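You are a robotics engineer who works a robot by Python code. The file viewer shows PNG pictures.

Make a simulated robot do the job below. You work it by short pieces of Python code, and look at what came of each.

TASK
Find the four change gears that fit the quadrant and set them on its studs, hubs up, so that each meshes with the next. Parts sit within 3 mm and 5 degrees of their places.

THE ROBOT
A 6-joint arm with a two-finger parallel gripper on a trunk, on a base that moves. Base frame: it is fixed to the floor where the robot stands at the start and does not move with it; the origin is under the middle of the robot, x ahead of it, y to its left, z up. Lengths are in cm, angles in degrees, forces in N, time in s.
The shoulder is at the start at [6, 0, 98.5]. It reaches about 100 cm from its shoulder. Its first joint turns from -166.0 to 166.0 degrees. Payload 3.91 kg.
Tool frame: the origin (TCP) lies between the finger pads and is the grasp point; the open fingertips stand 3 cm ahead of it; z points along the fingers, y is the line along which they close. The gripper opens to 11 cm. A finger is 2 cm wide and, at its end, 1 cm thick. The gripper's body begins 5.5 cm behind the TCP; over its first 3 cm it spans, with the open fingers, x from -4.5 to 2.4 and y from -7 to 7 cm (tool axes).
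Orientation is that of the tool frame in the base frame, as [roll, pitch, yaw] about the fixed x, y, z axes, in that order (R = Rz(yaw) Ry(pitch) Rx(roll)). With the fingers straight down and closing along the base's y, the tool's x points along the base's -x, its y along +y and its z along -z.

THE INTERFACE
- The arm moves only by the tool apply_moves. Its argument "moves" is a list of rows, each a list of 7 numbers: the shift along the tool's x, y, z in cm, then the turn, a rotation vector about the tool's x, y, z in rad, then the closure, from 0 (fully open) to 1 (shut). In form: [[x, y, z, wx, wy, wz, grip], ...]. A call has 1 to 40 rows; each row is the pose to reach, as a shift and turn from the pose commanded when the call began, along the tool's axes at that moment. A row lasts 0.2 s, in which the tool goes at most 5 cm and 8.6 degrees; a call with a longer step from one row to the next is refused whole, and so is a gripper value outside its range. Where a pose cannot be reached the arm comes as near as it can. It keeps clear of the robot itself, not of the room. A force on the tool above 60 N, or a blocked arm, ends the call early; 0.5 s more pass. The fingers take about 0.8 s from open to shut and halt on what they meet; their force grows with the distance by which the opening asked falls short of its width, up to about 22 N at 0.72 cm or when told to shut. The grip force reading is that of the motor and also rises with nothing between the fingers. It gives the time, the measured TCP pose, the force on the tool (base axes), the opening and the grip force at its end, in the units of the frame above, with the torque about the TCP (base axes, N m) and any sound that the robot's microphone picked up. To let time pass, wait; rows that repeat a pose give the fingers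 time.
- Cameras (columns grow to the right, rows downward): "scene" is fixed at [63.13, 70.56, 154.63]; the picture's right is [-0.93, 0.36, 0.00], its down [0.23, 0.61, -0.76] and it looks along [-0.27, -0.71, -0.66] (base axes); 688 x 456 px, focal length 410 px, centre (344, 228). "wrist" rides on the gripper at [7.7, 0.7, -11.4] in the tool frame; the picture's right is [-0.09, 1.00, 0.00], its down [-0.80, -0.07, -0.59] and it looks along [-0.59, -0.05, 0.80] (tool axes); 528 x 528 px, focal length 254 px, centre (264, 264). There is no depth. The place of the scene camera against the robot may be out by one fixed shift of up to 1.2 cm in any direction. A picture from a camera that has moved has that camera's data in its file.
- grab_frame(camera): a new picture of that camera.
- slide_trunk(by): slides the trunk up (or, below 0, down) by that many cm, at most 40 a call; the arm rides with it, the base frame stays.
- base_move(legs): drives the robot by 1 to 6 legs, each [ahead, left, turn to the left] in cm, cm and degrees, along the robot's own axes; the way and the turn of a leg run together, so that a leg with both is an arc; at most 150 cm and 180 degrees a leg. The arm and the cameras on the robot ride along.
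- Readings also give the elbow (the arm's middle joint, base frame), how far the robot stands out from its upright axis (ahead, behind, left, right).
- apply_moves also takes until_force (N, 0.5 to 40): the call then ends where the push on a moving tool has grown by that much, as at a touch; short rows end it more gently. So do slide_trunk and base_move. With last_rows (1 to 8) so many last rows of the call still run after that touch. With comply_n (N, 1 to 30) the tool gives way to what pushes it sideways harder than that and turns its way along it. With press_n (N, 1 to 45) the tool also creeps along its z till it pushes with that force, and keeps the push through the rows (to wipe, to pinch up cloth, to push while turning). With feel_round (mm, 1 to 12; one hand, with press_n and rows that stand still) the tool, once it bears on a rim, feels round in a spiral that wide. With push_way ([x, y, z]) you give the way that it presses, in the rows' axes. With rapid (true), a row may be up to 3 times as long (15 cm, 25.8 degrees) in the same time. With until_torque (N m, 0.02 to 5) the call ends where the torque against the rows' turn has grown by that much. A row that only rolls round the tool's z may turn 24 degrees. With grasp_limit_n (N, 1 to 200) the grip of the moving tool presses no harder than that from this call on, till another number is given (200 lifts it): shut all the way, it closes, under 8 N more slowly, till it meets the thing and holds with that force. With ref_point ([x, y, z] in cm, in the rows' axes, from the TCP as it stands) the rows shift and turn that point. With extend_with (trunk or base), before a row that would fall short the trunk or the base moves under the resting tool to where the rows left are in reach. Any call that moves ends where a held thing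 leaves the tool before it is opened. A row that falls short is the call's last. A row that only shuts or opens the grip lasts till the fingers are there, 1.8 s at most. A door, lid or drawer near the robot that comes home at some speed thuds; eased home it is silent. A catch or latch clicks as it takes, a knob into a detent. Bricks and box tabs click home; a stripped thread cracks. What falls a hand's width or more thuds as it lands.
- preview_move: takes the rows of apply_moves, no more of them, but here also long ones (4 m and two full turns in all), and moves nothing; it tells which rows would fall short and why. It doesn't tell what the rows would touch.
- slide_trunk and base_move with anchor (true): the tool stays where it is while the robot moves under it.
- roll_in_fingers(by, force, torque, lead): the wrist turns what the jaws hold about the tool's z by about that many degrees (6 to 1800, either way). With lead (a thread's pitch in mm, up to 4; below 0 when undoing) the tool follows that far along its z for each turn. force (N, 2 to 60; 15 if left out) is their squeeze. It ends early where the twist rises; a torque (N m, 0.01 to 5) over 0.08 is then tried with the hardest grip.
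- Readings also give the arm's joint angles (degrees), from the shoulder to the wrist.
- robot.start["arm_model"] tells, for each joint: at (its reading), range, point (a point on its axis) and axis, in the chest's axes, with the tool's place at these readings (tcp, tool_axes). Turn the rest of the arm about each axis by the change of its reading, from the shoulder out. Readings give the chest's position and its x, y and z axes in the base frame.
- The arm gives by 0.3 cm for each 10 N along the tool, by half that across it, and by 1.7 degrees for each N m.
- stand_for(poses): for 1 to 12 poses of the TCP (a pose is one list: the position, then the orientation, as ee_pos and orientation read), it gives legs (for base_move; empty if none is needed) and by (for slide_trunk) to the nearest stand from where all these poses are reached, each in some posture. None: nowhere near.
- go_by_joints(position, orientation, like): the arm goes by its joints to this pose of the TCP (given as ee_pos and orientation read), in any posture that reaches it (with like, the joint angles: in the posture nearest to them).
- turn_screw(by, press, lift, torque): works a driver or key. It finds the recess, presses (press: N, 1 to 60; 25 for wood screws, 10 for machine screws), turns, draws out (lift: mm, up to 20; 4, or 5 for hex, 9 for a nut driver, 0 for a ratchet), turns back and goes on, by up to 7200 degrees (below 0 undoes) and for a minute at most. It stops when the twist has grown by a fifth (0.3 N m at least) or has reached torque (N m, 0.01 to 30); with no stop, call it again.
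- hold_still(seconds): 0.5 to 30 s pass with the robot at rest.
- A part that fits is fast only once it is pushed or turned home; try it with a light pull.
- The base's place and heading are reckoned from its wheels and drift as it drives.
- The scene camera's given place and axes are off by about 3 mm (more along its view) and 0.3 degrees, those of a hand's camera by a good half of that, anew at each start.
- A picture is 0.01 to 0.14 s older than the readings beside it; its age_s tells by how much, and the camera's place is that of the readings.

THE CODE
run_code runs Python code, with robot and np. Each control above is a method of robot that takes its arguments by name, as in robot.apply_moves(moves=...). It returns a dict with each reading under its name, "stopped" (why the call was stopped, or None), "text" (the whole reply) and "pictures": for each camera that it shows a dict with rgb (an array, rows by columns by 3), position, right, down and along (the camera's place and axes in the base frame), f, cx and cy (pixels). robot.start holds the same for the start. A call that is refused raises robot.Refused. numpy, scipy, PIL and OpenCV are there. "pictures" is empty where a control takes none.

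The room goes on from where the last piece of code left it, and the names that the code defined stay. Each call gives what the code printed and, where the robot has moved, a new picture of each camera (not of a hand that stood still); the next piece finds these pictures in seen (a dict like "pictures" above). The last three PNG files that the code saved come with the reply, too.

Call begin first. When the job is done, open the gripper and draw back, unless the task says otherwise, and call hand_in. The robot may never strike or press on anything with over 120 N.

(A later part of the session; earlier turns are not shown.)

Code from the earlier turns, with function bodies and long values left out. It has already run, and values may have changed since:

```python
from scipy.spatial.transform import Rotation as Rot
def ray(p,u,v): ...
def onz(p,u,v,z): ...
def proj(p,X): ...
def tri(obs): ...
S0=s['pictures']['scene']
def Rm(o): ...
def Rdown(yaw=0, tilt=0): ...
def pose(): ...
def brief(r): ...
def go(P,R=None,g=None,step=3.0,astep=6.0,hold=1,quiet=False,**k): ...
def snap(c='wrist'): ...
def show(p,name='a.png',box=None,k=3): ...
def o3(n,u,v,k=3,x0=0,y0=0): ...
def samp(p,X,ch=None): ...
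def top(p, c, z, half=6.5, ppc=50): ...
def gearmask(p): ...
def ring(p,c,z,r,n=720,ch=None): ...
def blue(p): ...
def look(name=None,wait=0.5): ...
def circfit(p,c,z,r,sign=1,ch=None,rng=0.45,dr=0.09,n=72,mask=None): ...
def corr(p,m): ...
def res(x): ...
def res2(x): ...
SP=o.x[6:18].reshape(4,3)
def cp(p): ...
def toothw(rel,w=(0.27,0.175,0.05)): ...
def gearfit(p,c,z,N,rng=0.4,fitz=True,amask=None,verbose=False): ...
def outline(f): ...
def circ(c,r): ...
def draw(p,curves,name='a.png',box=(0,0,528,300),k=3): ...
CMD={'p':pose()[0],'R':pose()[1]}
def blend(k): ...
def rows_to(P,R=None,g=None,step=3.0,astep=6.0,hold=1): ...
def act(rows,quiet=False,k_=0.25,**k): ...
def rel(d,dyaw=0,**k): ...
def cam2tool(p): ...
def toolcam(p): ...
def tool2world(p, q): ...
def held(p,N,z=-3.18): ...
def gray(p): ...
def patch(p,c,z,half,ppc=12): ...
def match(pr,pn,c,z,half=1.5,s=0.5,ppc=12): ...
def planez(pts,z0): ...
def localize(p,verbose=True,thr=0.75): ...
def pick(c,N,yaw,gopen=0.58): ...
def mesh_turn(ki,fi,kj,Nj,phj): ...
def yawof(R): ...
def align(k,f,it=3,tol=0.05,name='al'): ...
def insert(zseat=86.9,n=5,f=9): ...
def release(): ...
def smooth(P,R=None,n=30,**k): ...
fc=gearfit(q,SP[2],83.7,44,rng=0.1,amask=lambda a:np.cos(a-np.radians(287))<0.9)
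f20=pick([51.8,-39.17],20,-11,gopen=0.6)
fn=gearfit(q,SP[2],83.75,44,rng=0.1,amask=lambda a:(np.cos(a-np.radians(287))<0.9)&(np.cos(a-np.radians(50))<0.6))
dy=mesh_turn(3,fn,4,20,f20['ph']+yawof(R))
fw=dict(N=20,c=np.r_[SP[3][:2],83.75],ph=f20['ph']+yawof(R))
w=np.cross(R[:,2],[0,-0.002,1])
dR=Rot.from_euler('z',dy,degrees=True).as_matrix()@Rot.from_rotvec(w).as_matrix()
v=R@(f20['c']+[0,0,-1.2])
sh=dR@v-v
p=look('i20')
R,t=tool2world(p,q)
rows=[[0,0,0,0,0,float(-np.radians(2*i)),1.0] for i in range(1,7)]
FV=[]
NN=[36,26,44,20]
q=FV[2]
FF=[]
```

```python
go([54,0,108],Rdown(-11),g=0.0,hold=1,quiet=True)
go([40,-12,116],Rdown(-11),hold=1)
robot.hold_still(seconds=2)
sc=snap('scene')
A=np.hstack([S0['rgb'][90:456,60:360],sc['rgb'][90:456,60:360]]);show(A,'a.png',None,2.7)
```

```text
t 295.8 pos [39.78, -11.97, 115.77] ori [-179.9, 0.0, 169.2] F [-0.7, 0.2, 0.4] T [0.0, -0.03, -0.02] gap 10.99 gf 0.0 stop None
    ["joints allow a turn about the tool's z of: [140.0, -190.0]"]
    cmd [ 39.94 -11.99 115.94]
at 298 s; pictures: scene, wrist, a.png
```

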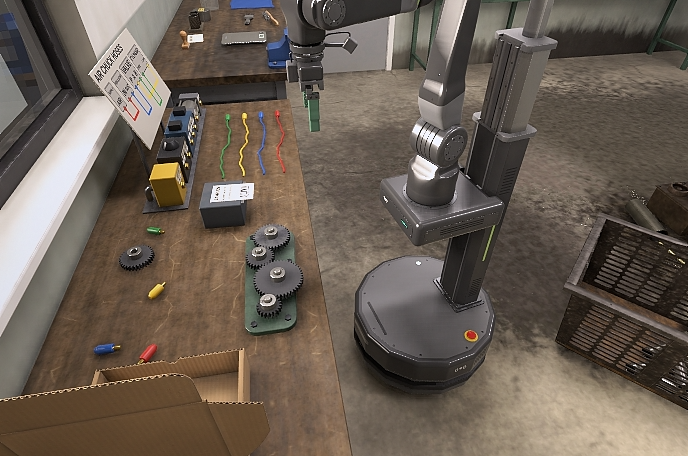

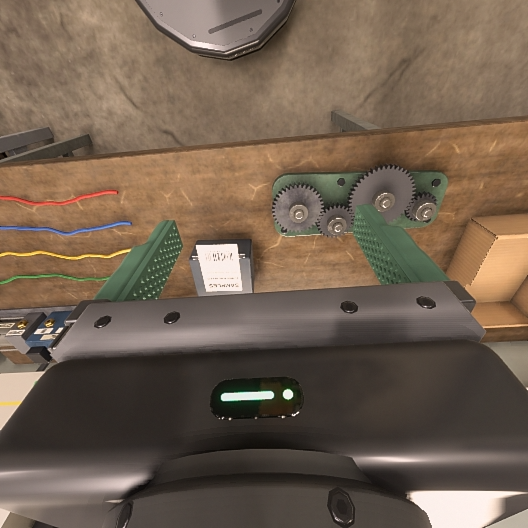

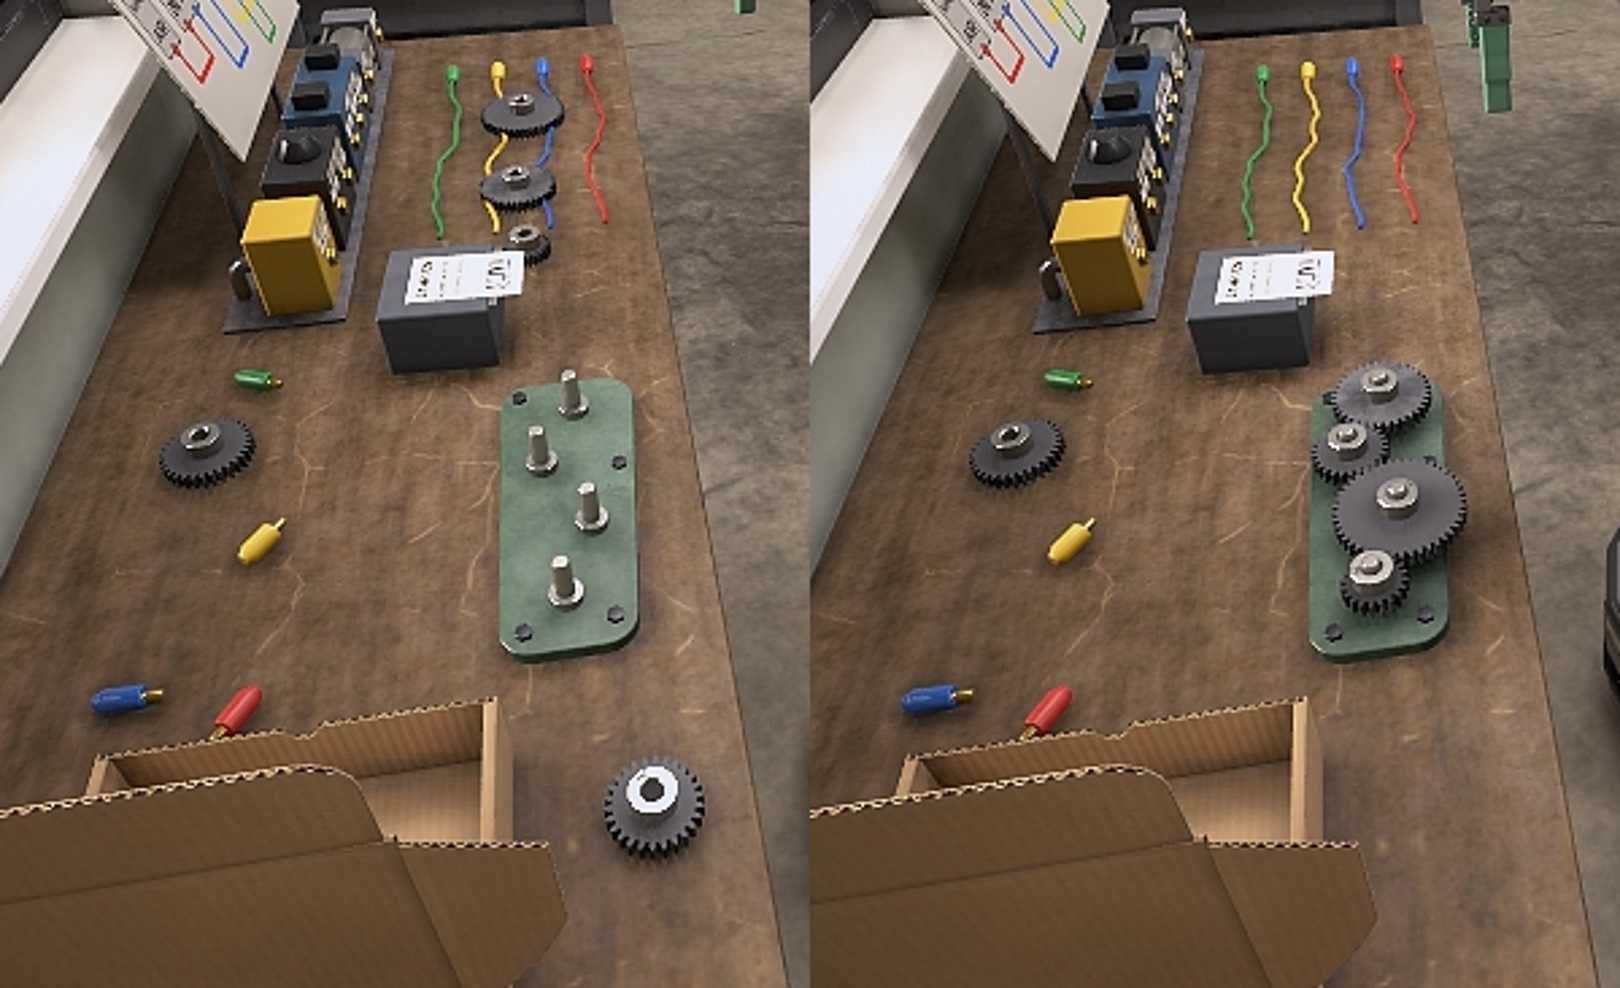

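Request:
hand_in()

```text
Handed in.
```

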